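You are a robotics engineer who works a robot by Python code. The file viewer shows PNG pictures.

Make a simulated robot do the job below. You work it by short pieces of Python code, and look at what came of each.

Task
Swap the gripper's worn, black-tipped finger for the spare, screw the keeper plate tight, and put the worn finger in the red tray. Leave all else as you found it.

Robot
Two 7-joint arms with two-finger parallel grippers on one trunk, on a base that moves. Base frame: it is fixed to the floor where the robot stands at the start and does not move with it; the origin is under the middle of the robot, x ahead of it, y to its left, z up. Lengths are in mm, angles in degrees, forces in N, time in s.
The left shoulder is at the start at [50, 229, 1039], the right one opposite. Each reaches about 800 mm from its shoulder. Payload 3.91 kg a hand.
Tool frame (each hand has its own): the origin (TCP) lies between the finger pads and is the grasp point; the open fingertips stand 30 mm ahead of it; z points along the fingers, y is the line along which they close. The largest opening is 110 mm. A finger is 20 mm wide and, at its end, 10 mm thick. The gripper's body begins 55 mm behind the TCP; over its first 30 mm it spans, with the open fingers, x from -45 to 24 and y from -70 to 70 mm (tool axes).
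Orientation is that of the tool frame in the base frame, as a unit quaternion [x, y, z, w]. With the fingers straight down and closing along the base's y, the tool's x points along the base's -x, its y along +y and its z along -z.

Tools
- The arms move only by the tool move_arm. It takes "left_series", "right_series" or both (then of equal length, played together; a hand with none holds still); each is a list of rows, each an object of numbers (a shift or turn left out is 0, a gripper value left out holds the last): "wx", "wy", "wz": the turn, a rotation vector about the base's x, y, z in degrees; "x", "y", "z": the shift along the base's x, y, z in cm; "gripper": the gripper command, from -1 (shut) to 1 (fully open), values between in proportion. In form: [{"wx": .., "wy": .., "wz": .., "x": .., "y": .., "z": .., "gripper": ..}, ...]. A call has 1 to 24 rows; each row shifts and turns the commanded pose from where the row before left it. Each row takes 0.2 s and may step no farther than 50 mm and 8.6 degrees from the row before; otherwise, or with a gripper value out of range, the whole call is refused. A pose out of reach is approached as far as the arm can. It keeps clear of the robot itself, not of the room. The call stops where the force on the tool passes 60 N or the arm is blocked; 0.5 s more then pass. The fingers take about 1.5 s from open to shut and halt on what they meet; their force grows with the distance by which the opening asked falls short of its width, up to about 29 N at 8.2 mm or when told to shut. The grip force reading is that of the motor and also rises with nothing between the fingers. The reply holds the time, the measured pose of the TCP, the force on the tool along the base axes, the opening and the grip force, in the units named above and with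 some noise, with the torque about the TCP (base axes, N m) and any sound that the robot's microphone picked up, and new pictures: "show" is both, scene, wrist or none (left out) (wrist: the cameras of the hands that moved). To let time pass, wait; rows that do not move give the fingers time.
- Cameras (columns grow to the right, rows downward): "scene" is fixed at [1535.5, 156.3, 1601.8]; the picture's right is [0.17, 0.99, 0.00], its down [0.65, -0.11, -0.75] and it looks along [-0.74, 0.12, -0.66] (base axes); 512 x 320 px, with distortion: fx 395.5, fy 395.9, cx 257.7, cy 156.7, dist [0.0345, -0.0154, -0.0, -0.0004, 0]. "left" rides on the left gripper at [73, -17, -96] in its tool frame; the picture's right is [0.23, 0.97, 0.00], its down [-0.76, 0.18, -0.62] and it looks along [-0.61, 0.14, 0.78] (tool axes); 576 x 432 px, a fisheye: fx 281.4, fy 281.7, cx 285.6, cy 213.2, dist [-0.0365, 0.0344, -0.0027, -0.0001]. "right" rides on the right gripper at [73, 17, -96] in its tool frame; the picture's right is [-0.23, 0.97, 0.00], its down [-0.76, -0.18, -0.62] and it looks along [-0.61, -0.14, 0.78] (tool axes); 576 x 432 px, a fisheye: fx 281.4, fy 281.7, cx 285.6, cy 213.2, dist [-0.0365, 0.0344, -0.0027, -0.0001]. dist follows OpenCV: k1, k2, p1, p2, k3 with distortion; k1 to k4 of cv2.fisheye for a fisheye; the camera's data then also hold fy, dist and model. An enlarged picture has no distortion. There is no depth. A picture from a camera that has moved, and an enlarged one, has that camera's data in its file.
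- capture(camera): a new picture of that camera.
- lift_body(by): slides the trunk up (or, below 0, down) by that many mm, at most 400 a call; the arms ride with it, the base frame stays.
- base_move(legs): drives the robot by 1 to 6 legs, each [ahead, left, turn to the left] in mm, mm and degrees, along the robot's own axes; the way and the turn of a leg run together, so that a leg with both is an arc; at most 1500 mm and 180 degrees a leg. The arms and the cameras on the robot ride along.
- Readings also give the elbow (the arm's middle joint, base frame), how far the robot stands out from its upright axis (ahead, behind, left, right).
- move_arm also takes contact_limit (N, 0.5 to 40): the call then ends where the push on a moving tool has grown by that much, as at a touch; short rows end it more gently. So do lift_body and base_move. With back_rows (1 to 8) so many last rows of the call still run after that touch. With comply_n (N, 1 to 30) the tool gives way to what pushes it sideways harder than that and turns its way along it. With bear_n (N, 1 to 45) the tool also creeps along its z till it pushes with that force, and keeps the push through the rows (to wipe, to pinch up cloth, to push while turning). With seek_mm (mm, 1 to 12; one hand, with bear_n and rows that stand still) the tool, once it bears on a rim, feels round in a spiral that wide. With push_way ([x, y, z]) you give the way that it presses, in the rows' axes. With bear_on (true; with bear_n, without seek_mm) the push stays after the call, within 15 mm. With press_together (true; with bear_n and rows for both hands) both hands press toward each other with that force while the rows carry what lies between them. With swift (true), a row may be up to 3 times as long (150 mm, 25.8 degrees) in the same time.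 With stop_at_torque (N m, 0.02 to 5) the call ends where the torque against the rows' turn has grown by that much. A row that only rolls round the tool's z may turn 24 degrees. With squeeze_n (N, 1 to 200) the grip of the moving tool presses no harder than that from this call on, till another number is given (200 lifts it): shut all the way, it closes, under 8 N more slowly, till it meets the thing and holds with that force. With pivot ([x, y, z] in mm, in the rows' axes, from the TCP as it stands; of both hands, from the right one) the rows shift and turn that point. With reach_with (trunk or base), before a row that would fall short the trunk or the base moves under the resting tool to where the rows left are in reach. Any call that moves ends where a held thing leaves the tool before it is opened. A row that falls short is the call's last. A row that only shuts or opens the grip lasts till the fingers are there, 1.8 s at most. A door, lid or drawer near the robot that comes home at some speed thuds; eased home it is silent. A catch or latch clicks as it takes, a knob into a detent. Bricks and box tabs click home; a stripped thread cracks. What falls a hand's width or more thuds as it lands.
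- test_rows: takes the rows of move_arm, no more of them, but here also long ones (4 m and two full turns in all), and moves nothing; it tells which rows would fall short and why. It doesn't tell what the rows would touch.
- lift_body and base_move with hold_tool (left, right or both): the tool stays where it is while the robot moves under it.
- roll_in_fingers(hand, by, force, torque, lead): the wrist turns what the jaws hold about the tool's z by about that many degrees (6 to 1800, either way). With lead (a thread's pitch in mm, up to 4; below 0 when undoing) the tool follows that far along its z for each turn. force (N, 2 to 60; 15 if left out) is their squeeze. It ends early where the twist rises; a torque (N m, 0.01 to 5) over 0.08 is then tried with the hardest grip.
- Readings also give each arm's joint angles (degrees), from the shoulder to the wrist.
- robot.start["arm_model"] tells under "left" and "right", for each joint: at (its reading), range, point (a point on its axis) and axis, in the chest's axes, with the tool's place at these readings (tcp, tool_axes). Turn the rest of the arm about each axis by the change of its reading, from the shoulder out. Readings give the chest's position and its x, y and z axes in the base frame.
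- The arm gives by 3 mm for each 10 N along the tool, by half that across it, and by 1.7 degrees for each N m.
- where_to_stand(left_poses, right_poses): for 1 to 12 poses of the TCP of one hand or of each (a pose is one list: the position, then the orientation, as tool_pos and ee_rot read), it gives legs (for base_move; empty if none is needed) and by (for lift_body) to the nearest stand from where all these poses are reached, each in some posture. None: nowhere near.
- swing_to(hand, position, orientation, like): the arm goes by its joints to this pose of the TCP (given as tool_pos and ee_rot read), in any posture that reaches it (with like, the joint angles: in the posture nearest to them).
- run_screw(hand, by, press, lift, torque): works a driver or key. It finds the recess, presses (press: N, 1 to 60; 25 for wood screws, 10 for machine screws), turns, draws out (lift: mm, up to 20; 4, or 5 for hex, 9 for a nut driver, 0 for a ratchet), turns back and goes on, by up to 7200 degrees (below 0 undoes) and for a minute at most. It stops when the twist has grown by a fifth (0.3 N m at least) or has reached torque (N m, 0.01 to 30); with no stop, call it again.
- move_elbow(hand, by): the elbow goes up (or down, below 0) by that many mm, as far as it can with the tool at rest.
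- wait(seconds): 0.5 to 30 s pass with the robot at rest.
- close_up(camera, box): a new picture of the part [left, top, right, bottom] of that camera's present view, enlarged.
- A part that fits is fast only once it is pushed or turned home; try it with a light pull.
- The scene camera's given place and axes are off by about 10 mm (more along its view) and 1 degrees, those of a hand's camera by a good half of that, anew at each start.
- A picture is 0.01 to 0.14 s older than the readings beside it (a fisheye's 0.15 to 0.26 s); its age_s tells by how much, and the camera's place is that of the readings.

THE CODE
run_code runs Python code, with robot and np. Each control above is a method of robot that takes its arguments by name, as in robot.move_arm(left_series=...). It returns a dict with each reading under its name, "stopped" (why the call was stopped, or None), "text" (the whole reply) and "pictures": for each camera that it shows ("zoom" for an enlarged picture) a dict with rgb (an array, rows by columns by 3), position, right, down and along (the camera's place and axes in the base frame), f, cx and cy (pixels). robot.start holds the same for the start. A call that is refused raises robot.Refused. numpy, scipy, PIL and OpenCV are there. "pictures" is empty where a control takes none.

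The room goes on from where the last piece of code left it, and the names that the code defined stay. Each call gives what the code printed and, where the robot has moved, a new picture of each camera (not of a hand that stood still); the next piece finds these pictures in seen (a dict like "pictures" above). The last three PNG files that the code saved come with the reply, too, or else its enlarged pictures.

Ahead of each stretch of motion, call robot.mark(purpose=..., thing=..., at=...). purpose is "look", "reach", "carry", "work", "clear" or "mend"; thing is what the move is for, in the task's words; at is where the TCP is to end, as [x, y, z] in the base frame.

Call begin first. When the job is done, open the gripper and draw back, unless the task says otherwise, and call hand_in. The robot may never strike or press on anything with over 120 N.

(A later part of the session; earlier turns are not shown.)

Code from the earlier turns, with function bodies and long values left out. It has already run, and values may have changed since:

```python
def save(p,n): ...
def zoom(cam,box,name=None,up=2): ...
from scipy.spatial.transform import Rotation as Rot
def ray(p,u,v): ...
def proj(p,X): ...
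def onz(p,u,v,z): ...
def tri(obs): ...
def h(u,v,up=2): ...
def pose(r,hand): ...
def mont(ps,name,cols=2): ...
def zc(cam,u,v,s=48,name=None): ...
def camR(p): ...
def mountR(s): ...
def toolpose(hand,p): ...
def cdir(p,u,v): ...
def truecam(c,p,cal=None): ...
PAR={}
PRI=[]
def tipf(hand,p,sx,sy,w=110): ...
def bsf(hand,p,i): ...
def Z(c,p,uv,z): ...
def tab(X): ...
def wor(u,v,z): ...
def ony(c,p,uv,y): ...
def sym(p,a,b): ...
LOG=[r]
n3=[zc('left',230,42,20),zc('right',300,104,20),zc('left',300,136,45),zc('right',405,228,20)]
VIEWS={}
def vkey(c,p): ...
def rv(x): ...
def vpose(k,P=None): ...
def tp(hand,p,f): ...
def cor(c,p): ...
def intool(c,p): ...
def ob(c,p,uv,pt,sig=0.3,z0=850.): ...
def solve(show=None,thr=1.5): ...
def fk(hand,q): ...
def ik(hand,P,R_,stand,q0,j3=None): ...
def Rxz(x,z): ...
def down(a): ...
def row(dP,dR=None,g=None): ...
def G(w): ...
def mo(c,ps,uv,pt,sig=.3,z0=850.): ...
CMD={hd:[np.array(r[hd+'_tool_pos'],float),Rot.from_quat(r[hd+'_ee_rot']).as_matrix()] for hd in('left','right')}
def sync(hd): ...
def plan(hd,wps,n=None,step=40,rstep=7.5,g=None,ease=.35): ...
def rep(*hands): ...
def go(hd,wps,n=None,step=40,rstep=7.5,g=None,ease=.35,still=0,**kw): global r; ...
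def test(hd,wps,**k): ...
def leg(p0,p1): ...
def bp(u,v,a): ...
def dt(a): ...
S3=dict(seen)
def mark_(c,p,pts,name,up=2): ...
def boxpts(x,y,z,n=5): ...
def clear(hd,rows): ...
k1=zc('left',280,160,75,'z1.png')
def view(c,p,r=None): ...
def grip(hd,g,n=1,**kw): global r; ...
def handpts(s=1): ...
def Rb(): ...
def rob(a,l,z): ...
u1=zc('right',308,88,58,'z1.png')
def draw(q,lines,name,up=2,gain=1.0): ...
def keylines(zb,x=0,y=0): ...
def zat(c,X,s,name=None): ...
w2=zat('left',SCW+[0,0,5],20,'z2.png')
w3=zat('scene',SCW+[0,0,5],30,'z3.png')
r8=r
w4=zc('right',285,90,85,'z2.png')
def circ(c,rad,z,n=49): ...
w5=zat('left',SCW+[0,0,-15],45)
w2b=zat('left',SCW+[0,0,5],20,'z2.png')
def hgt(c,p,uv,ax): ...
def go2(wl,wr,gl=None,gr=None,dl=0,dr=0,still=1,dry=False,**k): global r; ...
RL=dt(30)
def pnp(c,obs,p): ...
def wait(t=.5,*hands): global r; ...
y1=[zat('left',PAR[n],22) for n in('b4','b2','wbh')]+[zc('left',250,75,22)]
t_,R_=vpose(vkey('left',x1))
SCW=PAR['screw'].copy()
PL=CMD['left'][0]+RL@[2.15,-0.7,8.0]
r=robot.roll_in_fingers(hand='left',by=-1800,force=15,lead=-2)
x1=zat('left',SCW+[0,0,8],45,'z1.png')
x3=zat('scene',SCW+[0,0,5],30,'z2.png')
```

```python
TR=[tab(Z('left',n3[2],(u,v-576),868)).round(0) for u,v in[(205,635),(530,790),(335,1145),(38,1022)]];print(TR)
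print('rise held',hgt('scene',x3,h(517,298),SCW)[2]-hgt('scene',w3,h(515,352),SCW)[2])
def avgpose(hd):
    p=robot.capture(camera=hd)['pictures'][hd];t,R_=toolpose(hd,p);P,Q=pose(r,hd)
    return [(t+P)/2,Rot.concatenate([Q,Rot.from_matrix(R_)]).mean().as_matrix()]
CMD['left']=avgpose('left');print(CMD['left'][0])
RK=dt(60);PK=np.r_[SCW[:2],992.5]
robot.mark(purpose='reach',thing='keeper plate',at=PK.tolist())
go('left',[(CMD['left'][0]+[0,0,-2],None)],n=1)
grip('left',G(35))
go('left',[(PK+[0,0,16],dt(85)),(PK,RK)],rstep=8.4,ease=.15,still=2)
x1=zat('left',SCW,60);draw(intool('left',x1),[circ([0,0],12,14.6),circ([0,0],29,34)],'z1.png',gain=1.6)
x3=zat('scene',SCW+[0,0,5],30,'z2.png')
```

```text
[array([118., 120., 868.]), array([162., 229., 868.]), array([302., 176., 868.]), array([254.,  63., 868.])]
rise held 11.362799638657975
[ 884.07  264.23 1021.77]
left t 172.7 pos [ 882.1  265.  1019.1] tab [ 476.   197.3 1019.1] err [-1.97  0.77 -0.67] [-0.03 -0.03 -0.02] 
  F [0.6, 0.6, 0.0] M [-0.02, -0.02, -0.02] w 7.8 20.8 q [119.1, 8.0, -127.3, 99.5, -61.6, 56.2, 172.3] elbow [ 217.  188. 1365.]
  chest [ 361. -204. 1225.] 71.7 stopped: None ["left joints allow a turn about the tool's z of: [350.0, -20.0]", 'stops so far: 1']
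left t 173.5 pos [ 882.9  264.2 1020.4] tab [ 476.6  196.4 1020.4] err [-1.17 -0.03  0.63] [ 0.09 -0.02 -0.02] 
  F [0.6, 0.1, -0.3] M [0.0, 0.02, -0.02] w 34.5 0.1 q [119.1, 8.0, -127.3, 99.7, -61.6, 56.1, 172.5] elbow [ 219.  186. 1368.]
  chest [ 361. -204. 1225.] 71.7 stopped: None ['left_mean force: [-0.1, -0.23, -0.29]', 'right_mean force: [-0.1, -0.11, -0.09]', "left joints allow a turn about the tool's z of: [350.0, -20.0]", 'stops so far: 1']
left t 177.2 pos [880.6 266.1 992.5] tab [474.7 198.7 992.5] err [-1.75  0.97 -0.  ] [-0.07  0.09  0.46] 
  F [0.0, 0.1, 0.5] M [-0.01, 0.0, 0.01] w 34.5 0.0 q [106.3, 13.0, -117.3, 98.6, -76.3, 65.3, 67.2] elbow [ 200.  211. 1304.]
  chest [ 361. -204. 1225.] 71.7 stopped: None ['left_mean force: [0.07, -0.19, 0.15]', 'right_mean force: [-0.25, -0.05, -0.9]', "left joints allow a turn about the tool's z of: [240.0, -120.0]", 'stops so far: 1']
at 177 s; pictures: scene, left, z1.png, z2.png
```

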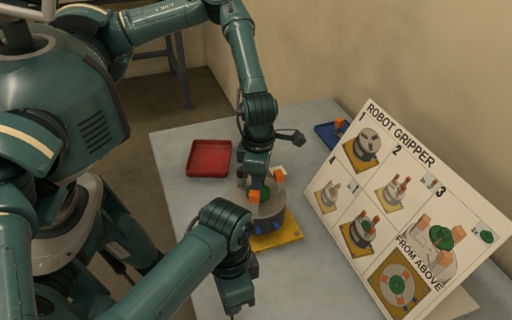

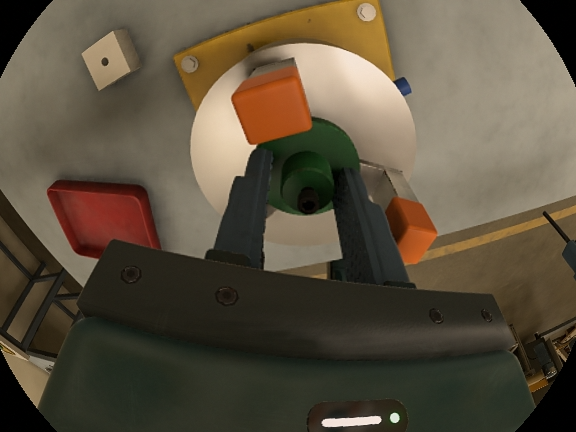

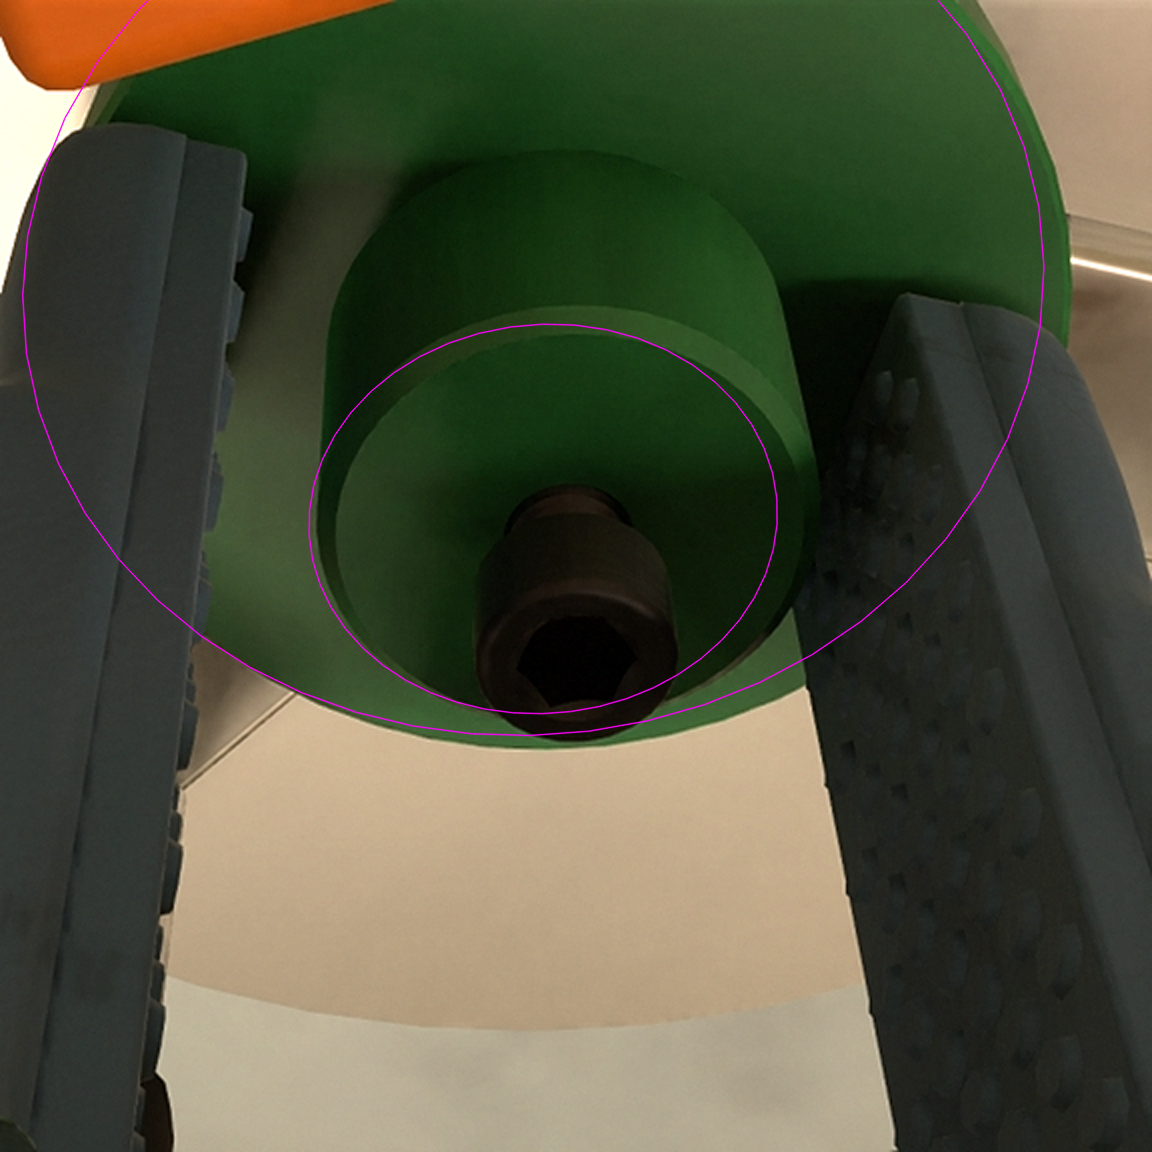

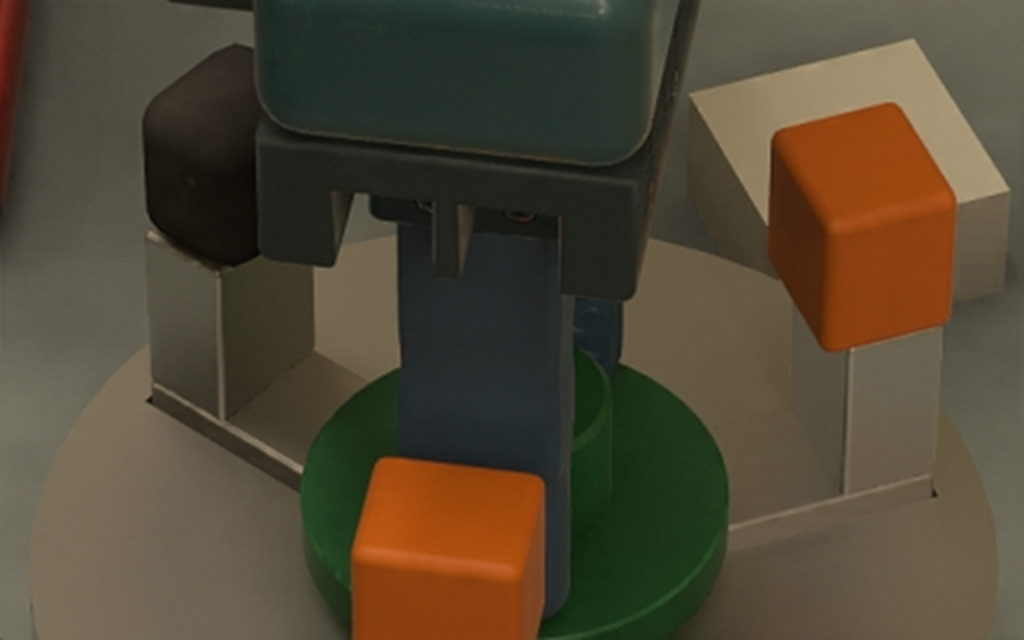

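```python
xk0=x1;print('head z in tool',[ (z,onz(intool('left',x1),*h(577,667),z)) for z in(0,2)],onz(intool('left',x1),*h(569,529),14.6))
d=RK@[-0.3,1.5,0]
go('left',[(PK+d,RK)],n=1,g=G(29));CMD['left'][0]=PK.copy()
grip('left',-1,squeeze_n=200)
xk1=zat('left',SCW,60);xk2=zc('left',285,110,110)
robot.mark(purpose='carry',thing='keeper plate',at=wor(338,232,890.5).tolist())
go('left',[(PK+[0,0,20],RK)],n=5,ease=0,contact_limit=7)
x1=zat('left',SCW+[0,0,20],60,'z1.png');x2=zat('right',SCW+[0,0,-15],30,'z2.png')
```

```text
head z in tool [(0, array([2.35, 0.48, 0.  ])), (2, array([0.92, 0.98, 2.  ]))] [ 0.35  1.35 14.6 ]
left t 177.9 pos [883.6 265.  992.3] tab [477.5 197.1 992.3] err [-0.07  0.64 -0.2 ] [-0.07  0.09  0.46] 
  F [-0.2, -0.3, -0.5] M [-0.01, -0.01, -0.03] w 28.9 0.1 q [106.3, 12.7, -117.2, 98.6, -76.3, 65.3, 67.5] elbow [ 203.  210. 1306.]
  chest [ 361. -204. 1225.] 71.7 stopped: None ["left joints allow a turn about the tool's z of: [240.0, -120.0]", 'stops so far: 1']
left t 178.5 pos [883.6 265.  992.3] tab [477.5 197.1 992.3] err [ 1.25 -0.13 -0.2 ] [-0.23  0.12  0.46] 
  F [-0.6, -0.2, -0.2] M [0.0, 0.01, 0.0] w 25.1 28.5 q [106.3, 12.7, -117.2, 98.6, -76.3, 65.3, 67.5] elbow [ 203.  210. 1306.]
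  chest [ 361. -204. 1225.] 71.7 stopped: None ['left_mean force: [0.03, 0.26, -0.51]', 'right_mean force: [-0.33, 0.17, -0.62]', "left joints allow a turn about the tool's z of: [240.0, -120.0]", 'stops so far: 1']
left t 179.8 pos [881.4 266.4 996.4] tab [475.6 198.9 996.4] err [ -0.95   1.27 -16.1 ] [-0.07  0.09  0.46] 
  F [-0.2, -0.1, -1.4] M [0.02, 0.04, -0.01] w 25.1 28.9 q [106.7, 13.1, -116.8, 98.6, -75.9, 65.9, 67.2] elbow [ 198.  210. 1305.]
  chest [ 361. -204. 1225.] 71.7 stopped: stopped in row 4 (left hand): the force on the tool changed by as much as was asked; the commanded pose now lies on the row's line, as far along as the tool got ["left joints allow a turn about the tool's z of: [240.0, -120.0]", 'stops so far: 1', "stopped in row 4 (left hand): the force on the tool changed by as much as was asked; the commanded pose now lies on the row's line, as far along as the tool got"]
at 180 s; pictures: scene, left, z1.png, z2.png
```

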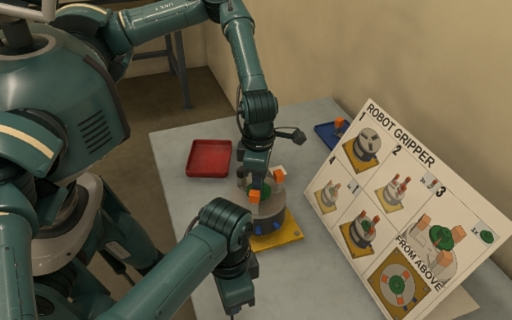

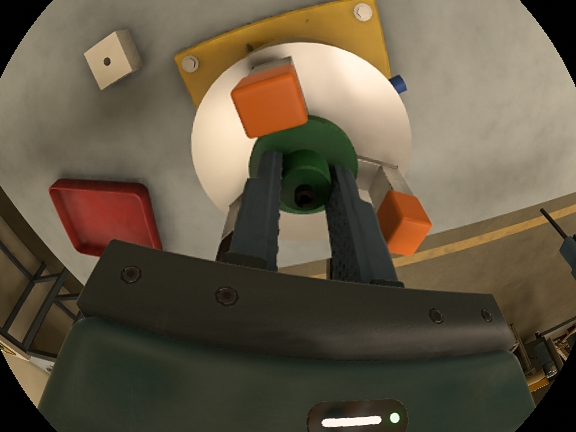

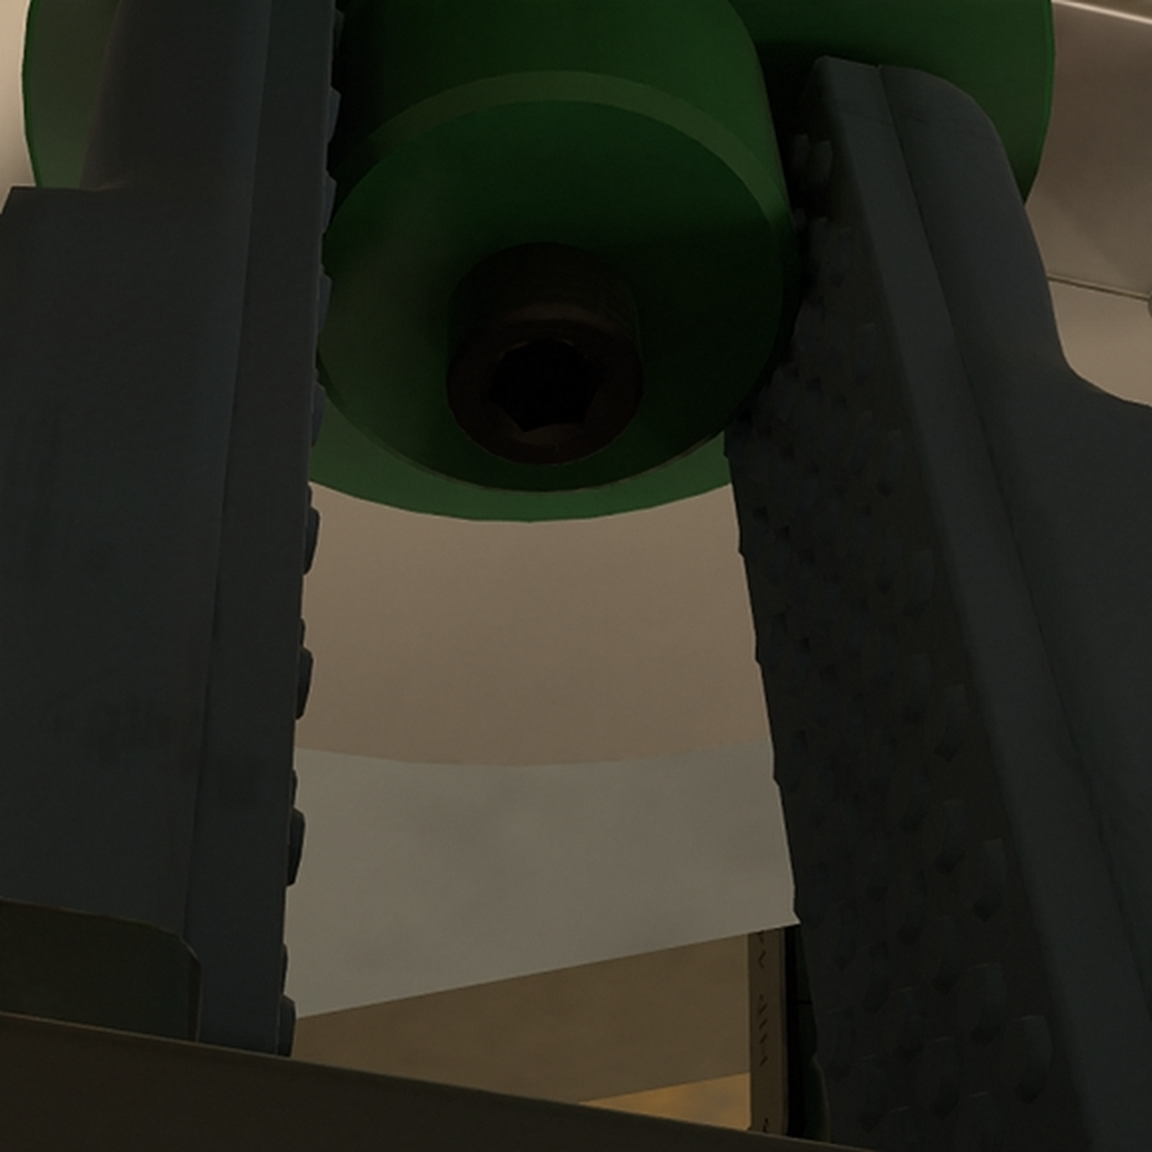

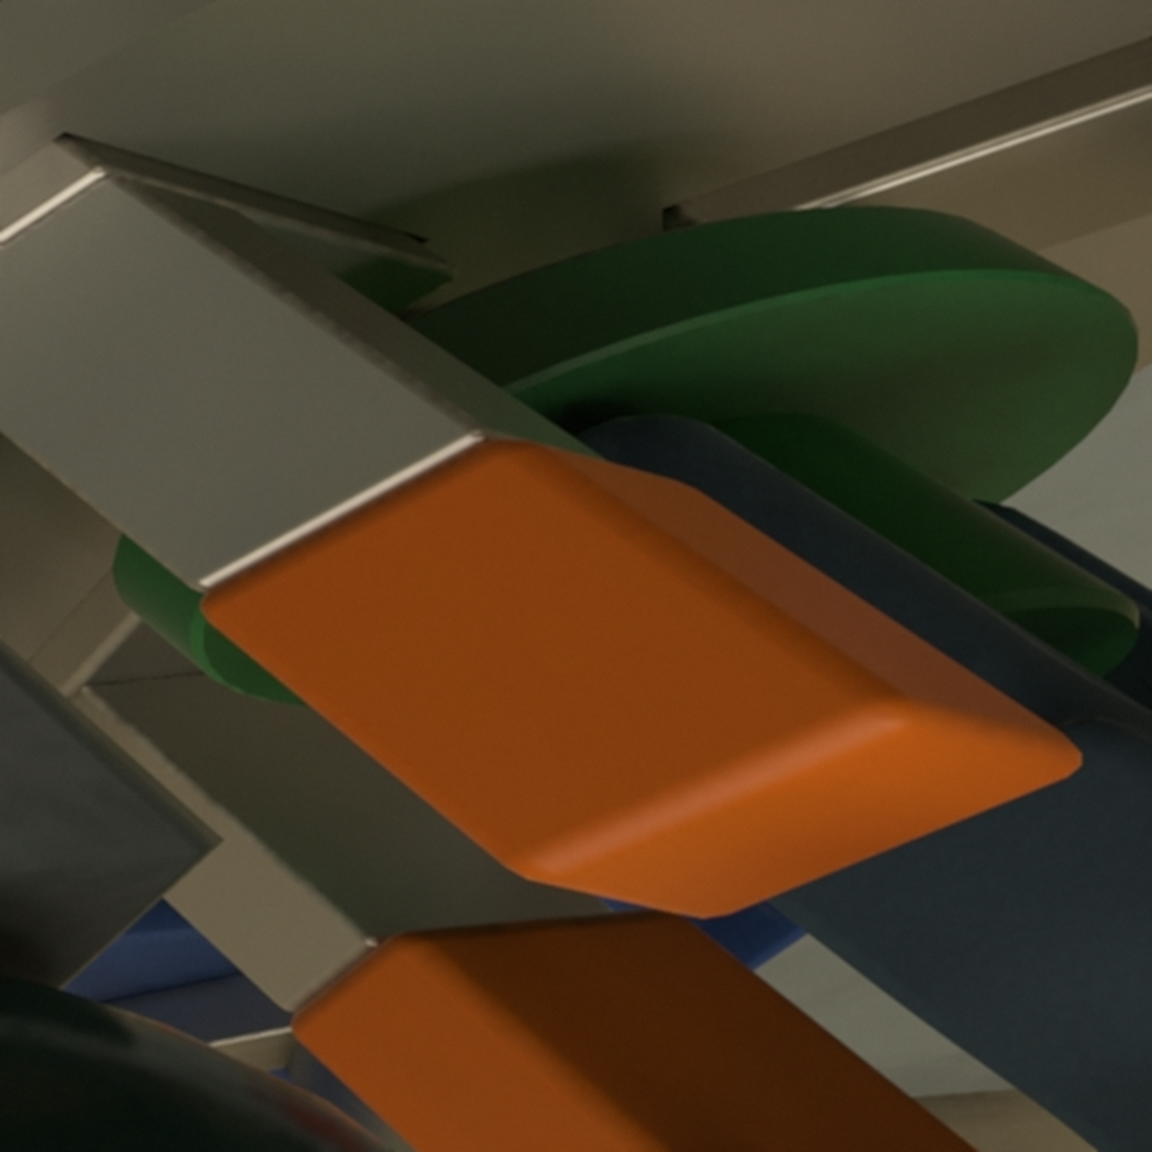

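```python
robot.mark(purpose='mend',thing='keeper plate',at=(PK+[0,0,8]).tolist())
CMD['left']=[np.r_[SCW[:2],996.4],RK]
go('left',[(np.r_[SCW[:2],999.8],RK)],n=2,still=2)
```

```text
left t 180.6 pos [882.  265.1 999.8] tab [475.9 197.5 999.8] err [-0.35 -0.03  0.  ] [-0.07  0.09  0.46] 
  F [-0.1, -0.7, -1.5] M [0.04, 0.01, -0.01] w 25.1 29.2 q [107.0, 13.1, -116.6, 98.8, -75.7, 66.1, 67.3] elbow [ 200.  213. 1309.]
  chest [ 361. -204. 1225.] 71.7 stopped: None ['left_mean force: [0.1, 0.31, -0.95]', 'right_mean force: [-0.03, 0.04, 0.26]', "left joints allow a turn about the tool's z of: [240.0, -130.0]", 'stops so far: 1']
at 181 s; pictures: scene
```

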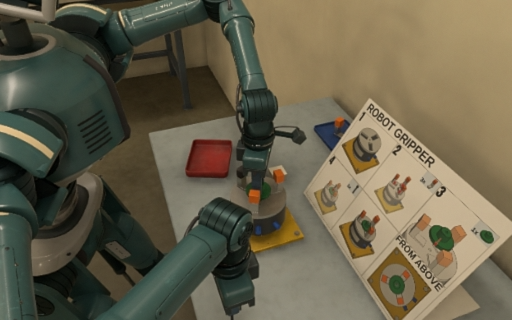

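```python
x1b=zc('left',303,185,45);draw(intool('left',x1b),[circ([0.3,0],12,14.6),circ([0.3,0],4.9,9),circ([0.3,0],4.9,14.4)],'z1.png',gain=2.5)
draw(intool('left',x1),[circ([0.3,0],12,14.6),circ([0.3,0],4.9,9),circ([0.3,0],4.9,14.4)],'z2.png',gain=2.5)
draw(intool('left',xk1),[circ([0.3,0],12,14.6),circ([0.3,0],4.9,9-8),circ([0.3,0],4.9,14.4-8)],'z3.png',gain=2.5)
```

```text
at 181 s; pictures: z1.png, z2.png, z3.png
```

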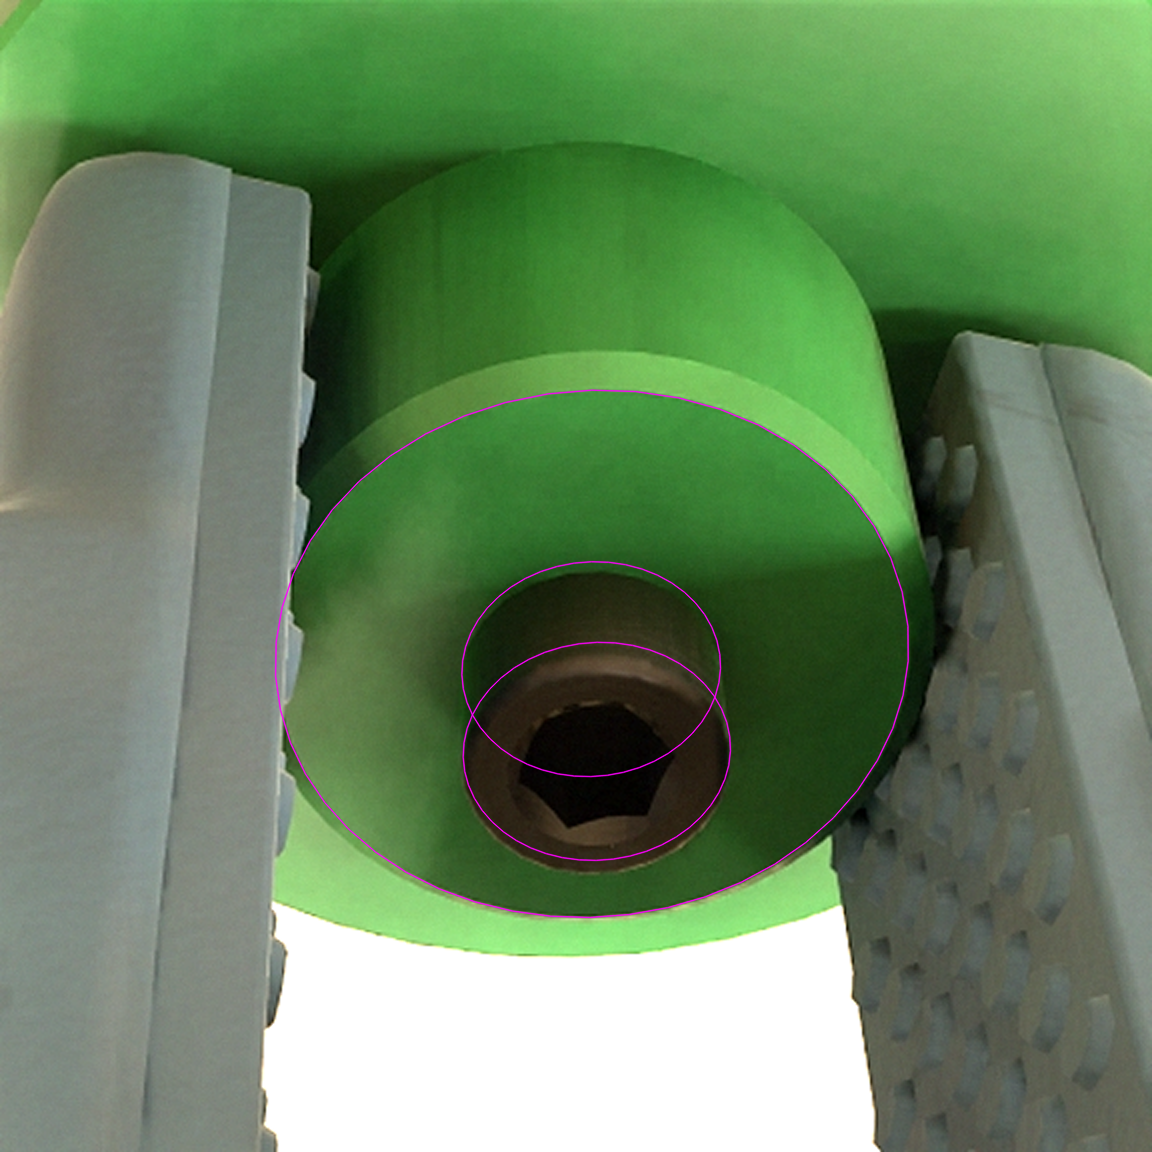

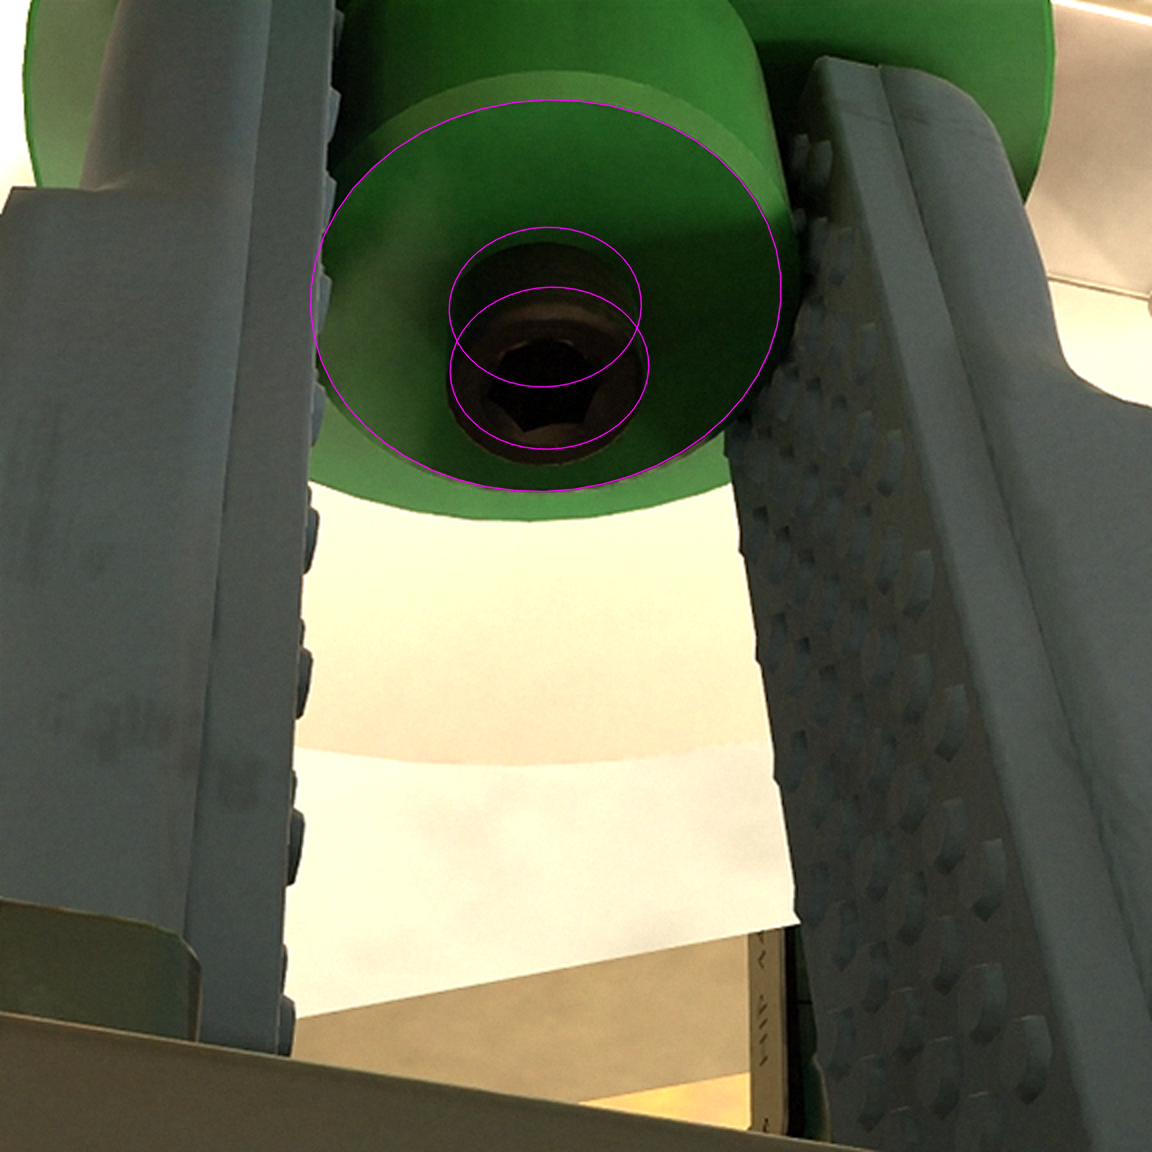

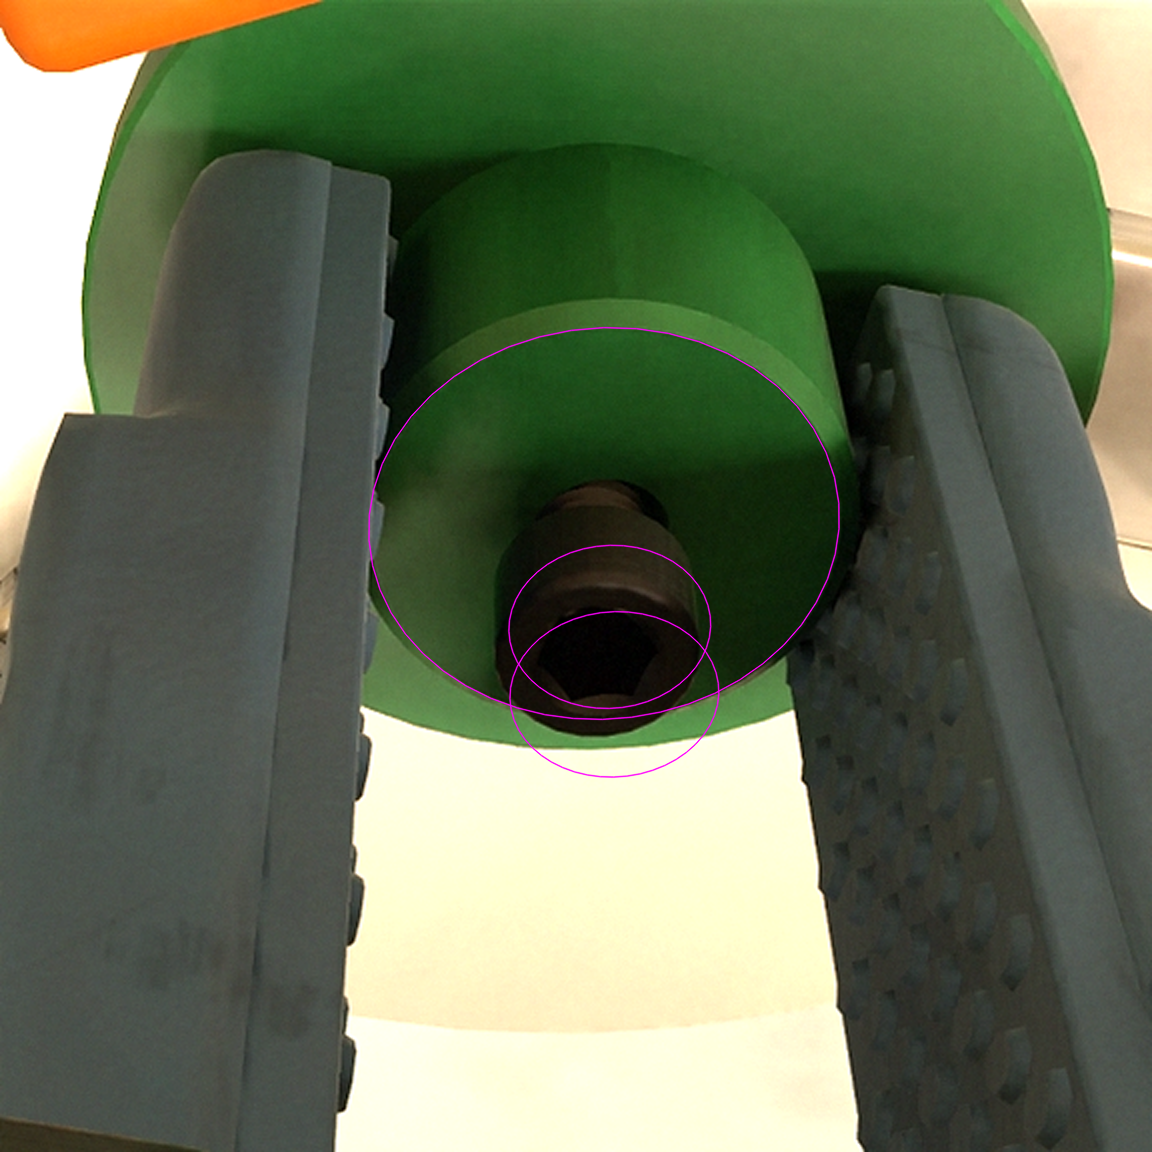

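```python
KS=wor(338,236,849.7+(992.5-951.9))
robot.mark(purpose='carry',thing='keeper plate',at=KS.tolist())
go('left',[(PK+[0,0,22],RK)],n=3,ease=0,contact_limit=7)
if not r['stopped']:
    x2=zat('right',SCW+[0,0,-20],30,'z2.png')
    go('left',[(PK+[0,0,68],RK),(wor(440,208,1078),RK),(wor(370,228,1065),RK),(wor(340,236,985),RK),(KS+[0,0,18],RK)],step=32,still=1)
    zat('scene',KS+[0,0,-20],60,'z1.png')
```

```text
left t 181.6 pos [ 881.7  264.3 1015. ] tab [ 475.5  196.7 1015. ] err [-0.65 -0.83  0.5 ] [-0.07  0.09  0.46] 
  F [0.3, 0.6, -0.5] M [0.01, -0.01, 0.0] w 25.1 29.2 q [108.5, 13.7, -115.3, 99.3, -74.3, 67.6, 67.0] elbow [ 195.  208. 1314.]
  chest [ 361. -204. 1225.] 71.7 stopped: None ["left joints allow a turn about the tool's z of: [240.0, -130.0]", 'stops so far: 1']
left t 184.8 pos [740.  277.4 909.1] tab [338.8 236.4 909.1] err [0.72 0.54 0.8 ] [-0.23  0.12  0.46] 
  F [0.0, 0.0, -1.2] M [0.01, -0.02, 0.02] w 25.1 28.5 q [99.6, 34.7, -126.5, 108.2, -91.9, 58.3, 60.1] elbow [  86.  214. 1258.]
  chest [ 360. -204. 1226.] 71.7 stopped: None ["left joints allow a turn about the tool's z of: [230.0, -110.0]", 'stops so far: 1']
at 185 s; pictures: scene, left, z2.png, z1.png
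```

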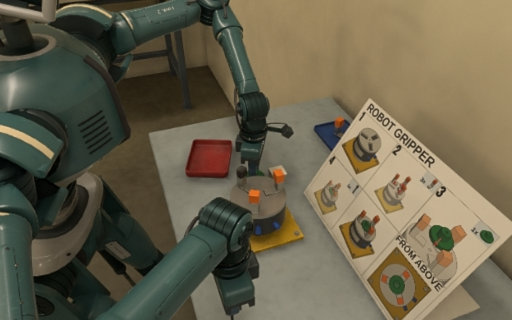

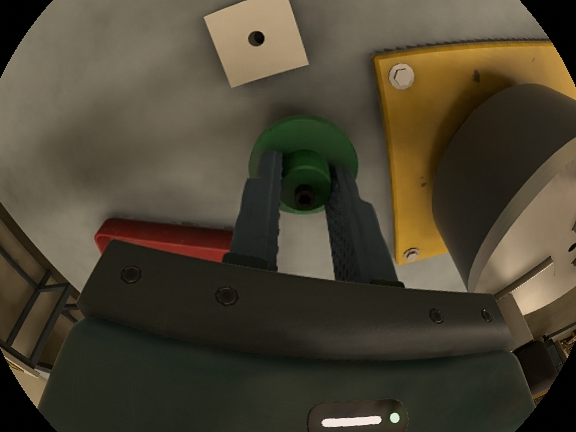

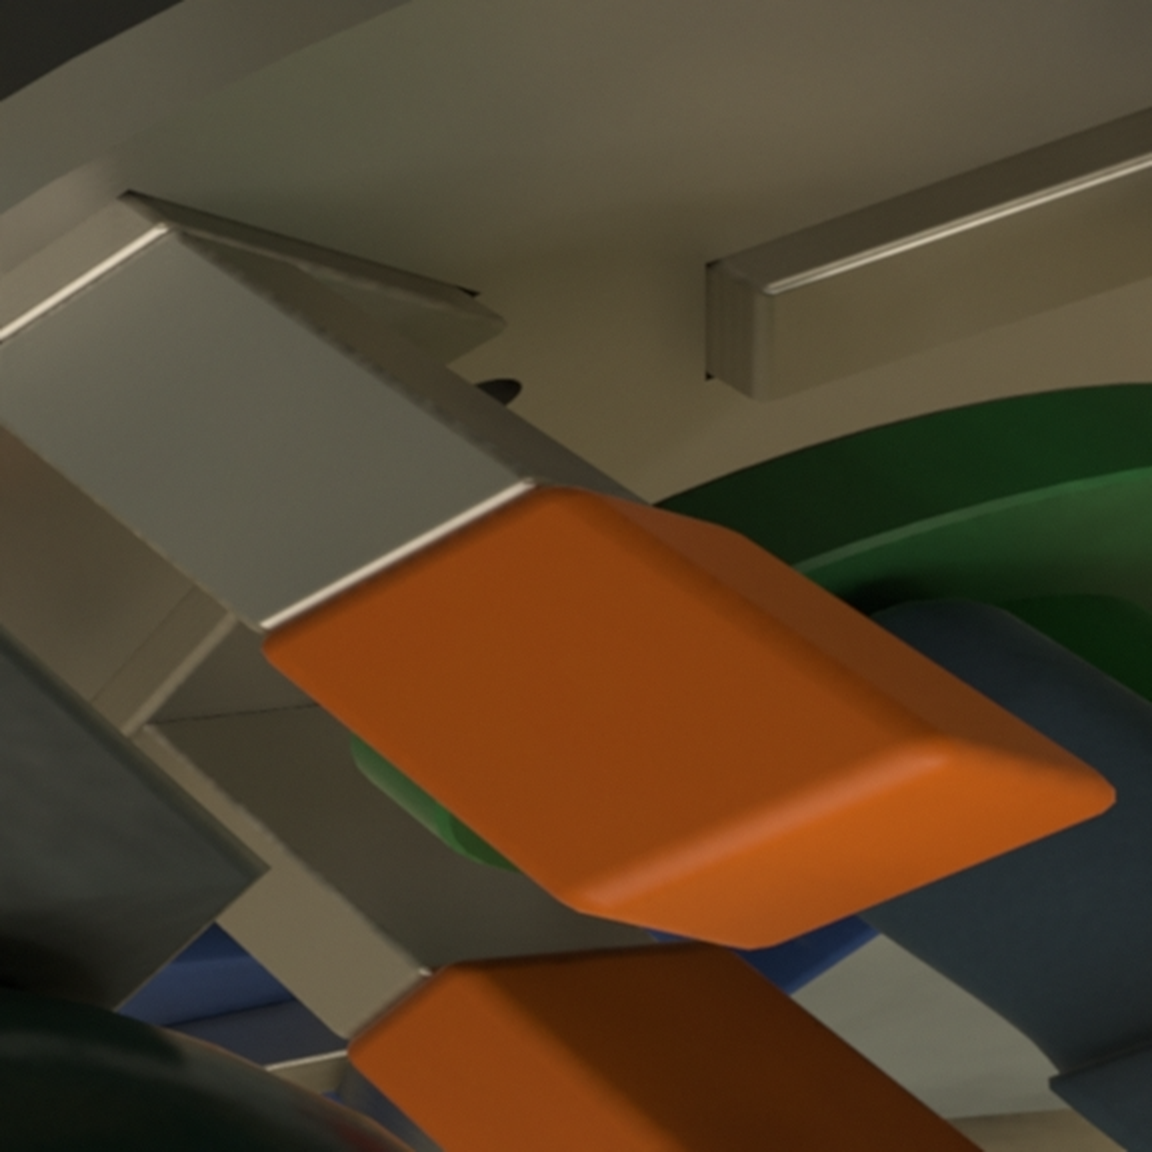

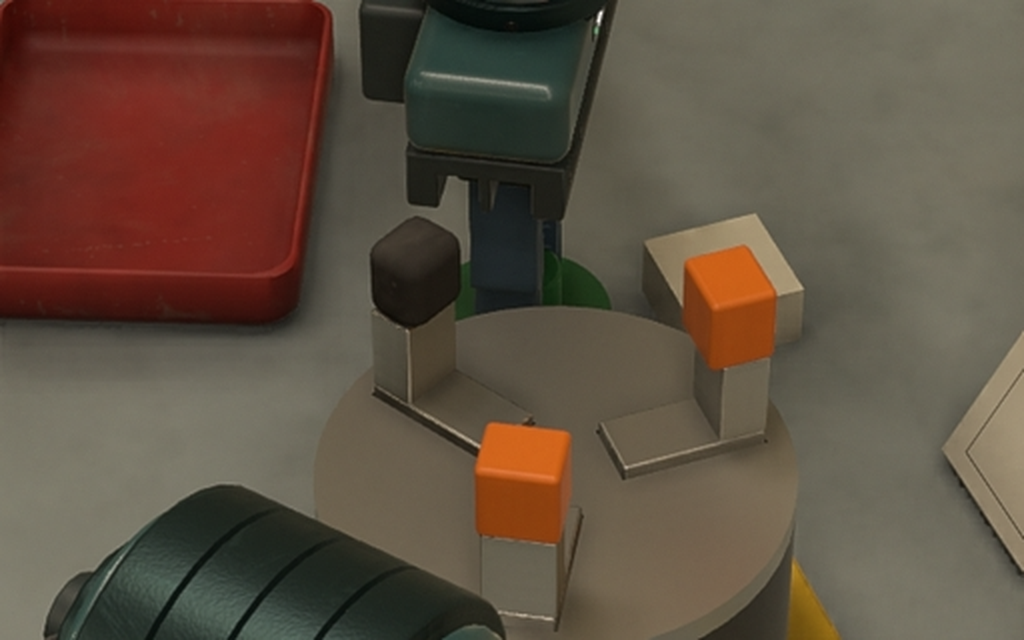

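```python
go('left',[(KS+[0,0,3],RK)],n=4,ease=0,contact_limit=4)
if not r['stopped']: go('left',[(KS+[0,0,-2],RK)],n=4,ease=0,contact_limit=2.5)
xk3=zc('left',303,185,70,'z1.png')
```

```text
left t 186.0 pos [739.3 275.4 895.1] tab [337.7 234.6 895.1] err [ 0.02 -1.46  1.8 ] [-0.07  0.09  0.46] 
  F [0.0, 0.2, -0.8] M [0.05, -0.05, 0.02] w 25.1 28.9 q [95.8, 35.5, -124.3, 107.3, -94.8, 59.3, 60.2] elbow [  84.  213. 1240.]
  chest [ 361. -204. 1224.] 71.7 stopped: None ["left joints allow a turn about the tool's z of: [230.0, -110.0]", 'stops so far: 1']
left t 187.3 pos [739.2 277.5 890. ] tab [338.  236.6 890. ] err [-0.08  0.64  1.7 ] [-0.23  0.12  0.46] 
  F [0.1, -0.6, -0.5] M [0.0, 0.03, -0.04] w 25.1 28.8 q [95.3, 35.4, -124.4, 106.9, -95.3, 58.9, 60.3] elbow [  83.  213. 1238.]
  chest [ 361. -205. 1224.] 71.7 stopped: None ["left joints allow a turn about the tool's z of: [230.0, -110.0]", 'stops so far: 1']
at 187 s; pictures: scene, left, z1.png
```

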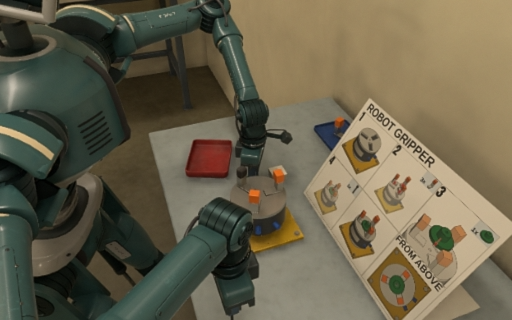

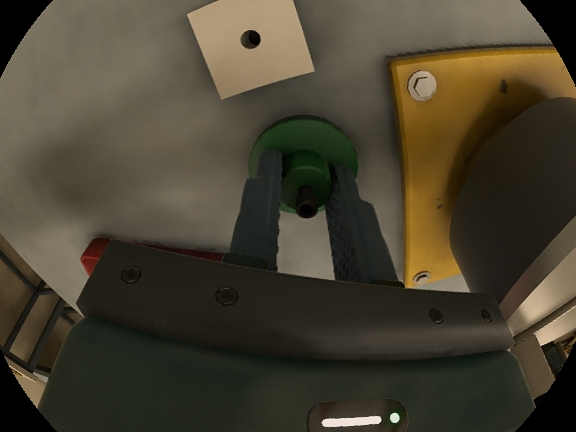

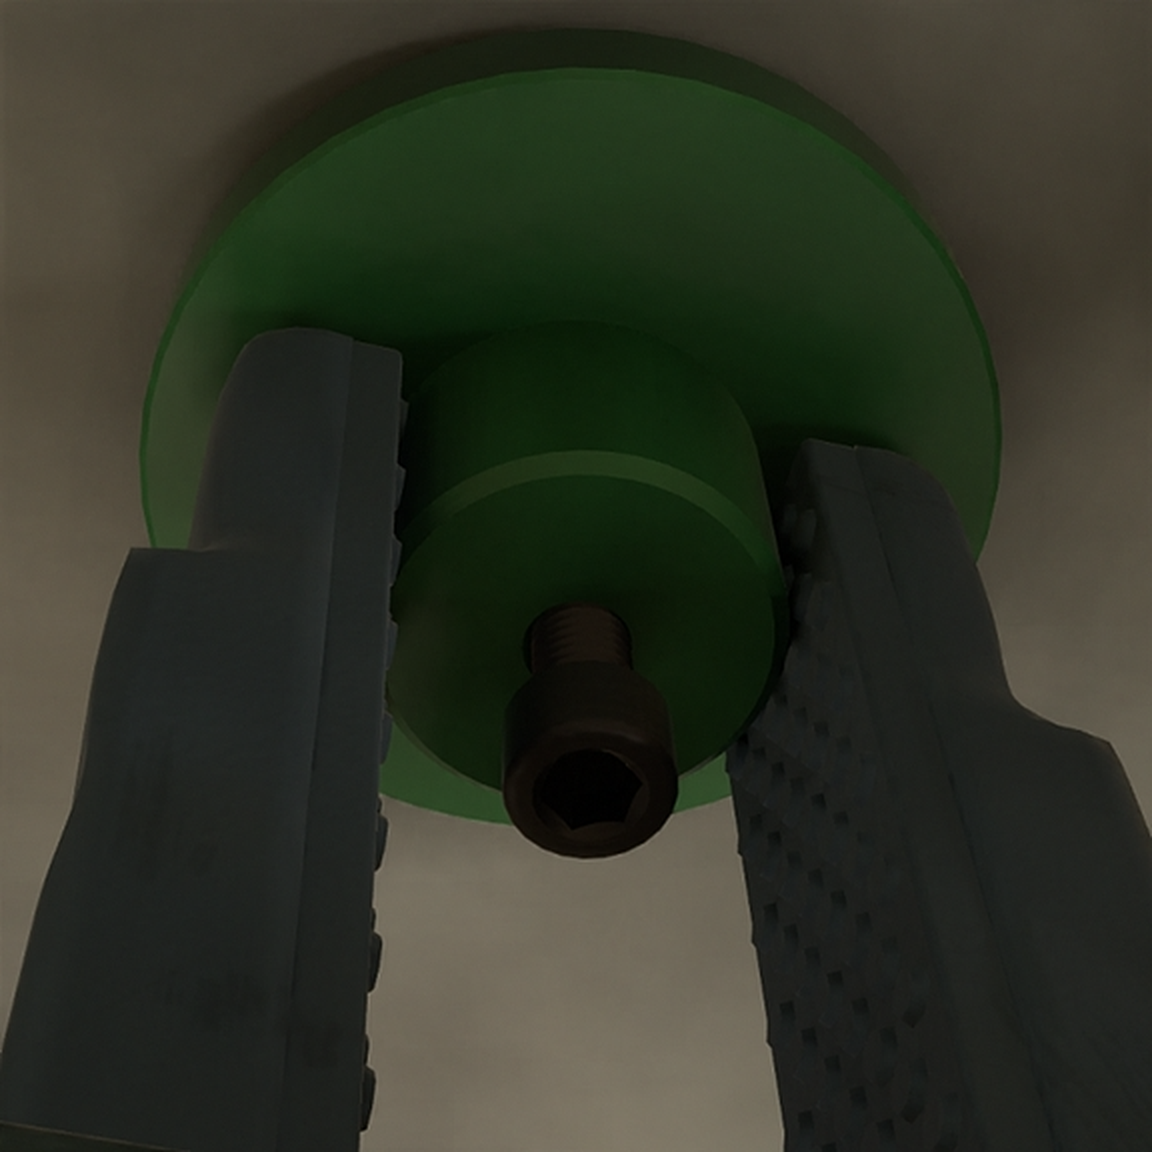

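```python
go('left',[(KS+[0,0,-4.5],RK)],n=3,ease=0,contact_limit=2)
KSa=avgpose('left')[0];print(KSa)
CMD['left']=[np.r_[KS[:2],KSa[2]],RK]
xk3=zc('left',303,185,70)
robot.mark(purpose='clear',thing='keeper plate',at=(KS+[0,0,50]).tolist())
grip('left',G(35))
AW=-139.0;DW=np.array([np.cos(np.radians(AW)),np.sin(np.radians(AW)),0]);RW=down(AW+180)
PW=np.r_[SCW[:2],1011]+DW*50.2
robot.mark(purpose='reach',thing='worn finger',at=PW.tolist())
go('left',[(KS+[0,0,60],RK),(wor(352,222,1030),dt(45)),(wor(405,184,1058),RW),(PW+[0,0,28],RW)],step=35,still=2)
f1=zc('left',303,135,85,'z1.png');rf1=r;f2=zat('scene',PW+[0,0,-25],35,'z2.png')
```

```text
left t 188.3 pos [739.2 277.5 890. ] tab [338.  236.6 890. ] err [-0.08  0.64  4.2 ] [-0.07  0.09  0.46] 
  F [0.1, -0.3, -0.5] M [-0.01, 0.03, -0.05] w 25.1 28.7 q [95.2, 35.4, -124.4, 106.9, -95.3, 58.9, 60.3] elbow [  83.  213. 1238.]
  chest [ 361. -205. 1224.] 71.7 stopped: stopped in row 2 (left hand): the force on the tool changed by as much as was asked; the commanded pose now lies on the row's line, as far along as the tool got ["left joints allow a turn about the tool's z of: [230.0, -110.0]", 'stops so far: 1', "stopped in row 2 (left hand): the force on the tool changed by as much as was asked; the commanded pose now lies on the row's line, as far along as the tool got"]
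[738.73 276.49 890.39]
left t 188.8 pos [739.2 277.5 890. ] tab [338.  236.6 890. ] err [-0.08  0.64 -0.39] [-0.07  0.09  0.46] 
  F [-0.2, 0.5, 0.3] M [0.01, 0.04, -0.02] w 35.3 0.0 q [95.2, 35.4, -124.4, 106.9, -95.3, 58.9, 60.3] elbow [  83.  213. 1238.]
  chest [ 361. -204. 1224.] 71.7 stopped: None ['left_mean force: [0.23, 0.04, 0.26]', 'right_mean force: [0.04, -0.07, -0.28]', "left joints allow a turn about the tool's z of: [230.0, -110.0]", 'stops so far: 1']
left t 191.4 pos [ 846.5  229.8 1038.3] tab [ 434.4  169.5 1038.3] err [ 2.04 -2.4  -0.7 ] [0.21 0.08 0.33] 
  F [0.0, -0.5, -0.4] M [0.02, -0.04, -0.05] w 35.3 0.0 q [109.1, 22.6, -110.0, 111.5, -77.5, 72.6, 42.4] elbow [ 149.  213. 1313.]
  chest [ 361. -205. 1225.] 71.7 stopped: None ['left_mean force: [0.65, 0.0, -0.42]', 'right_mean force: [-0.36, 0.4, -0.36]', "left joints allow a turn about the tool's z of: [210.0, -160.0]", 'stops so far: 1']
at 191 s; pictures: scene, left, z1.png, z2.png
```

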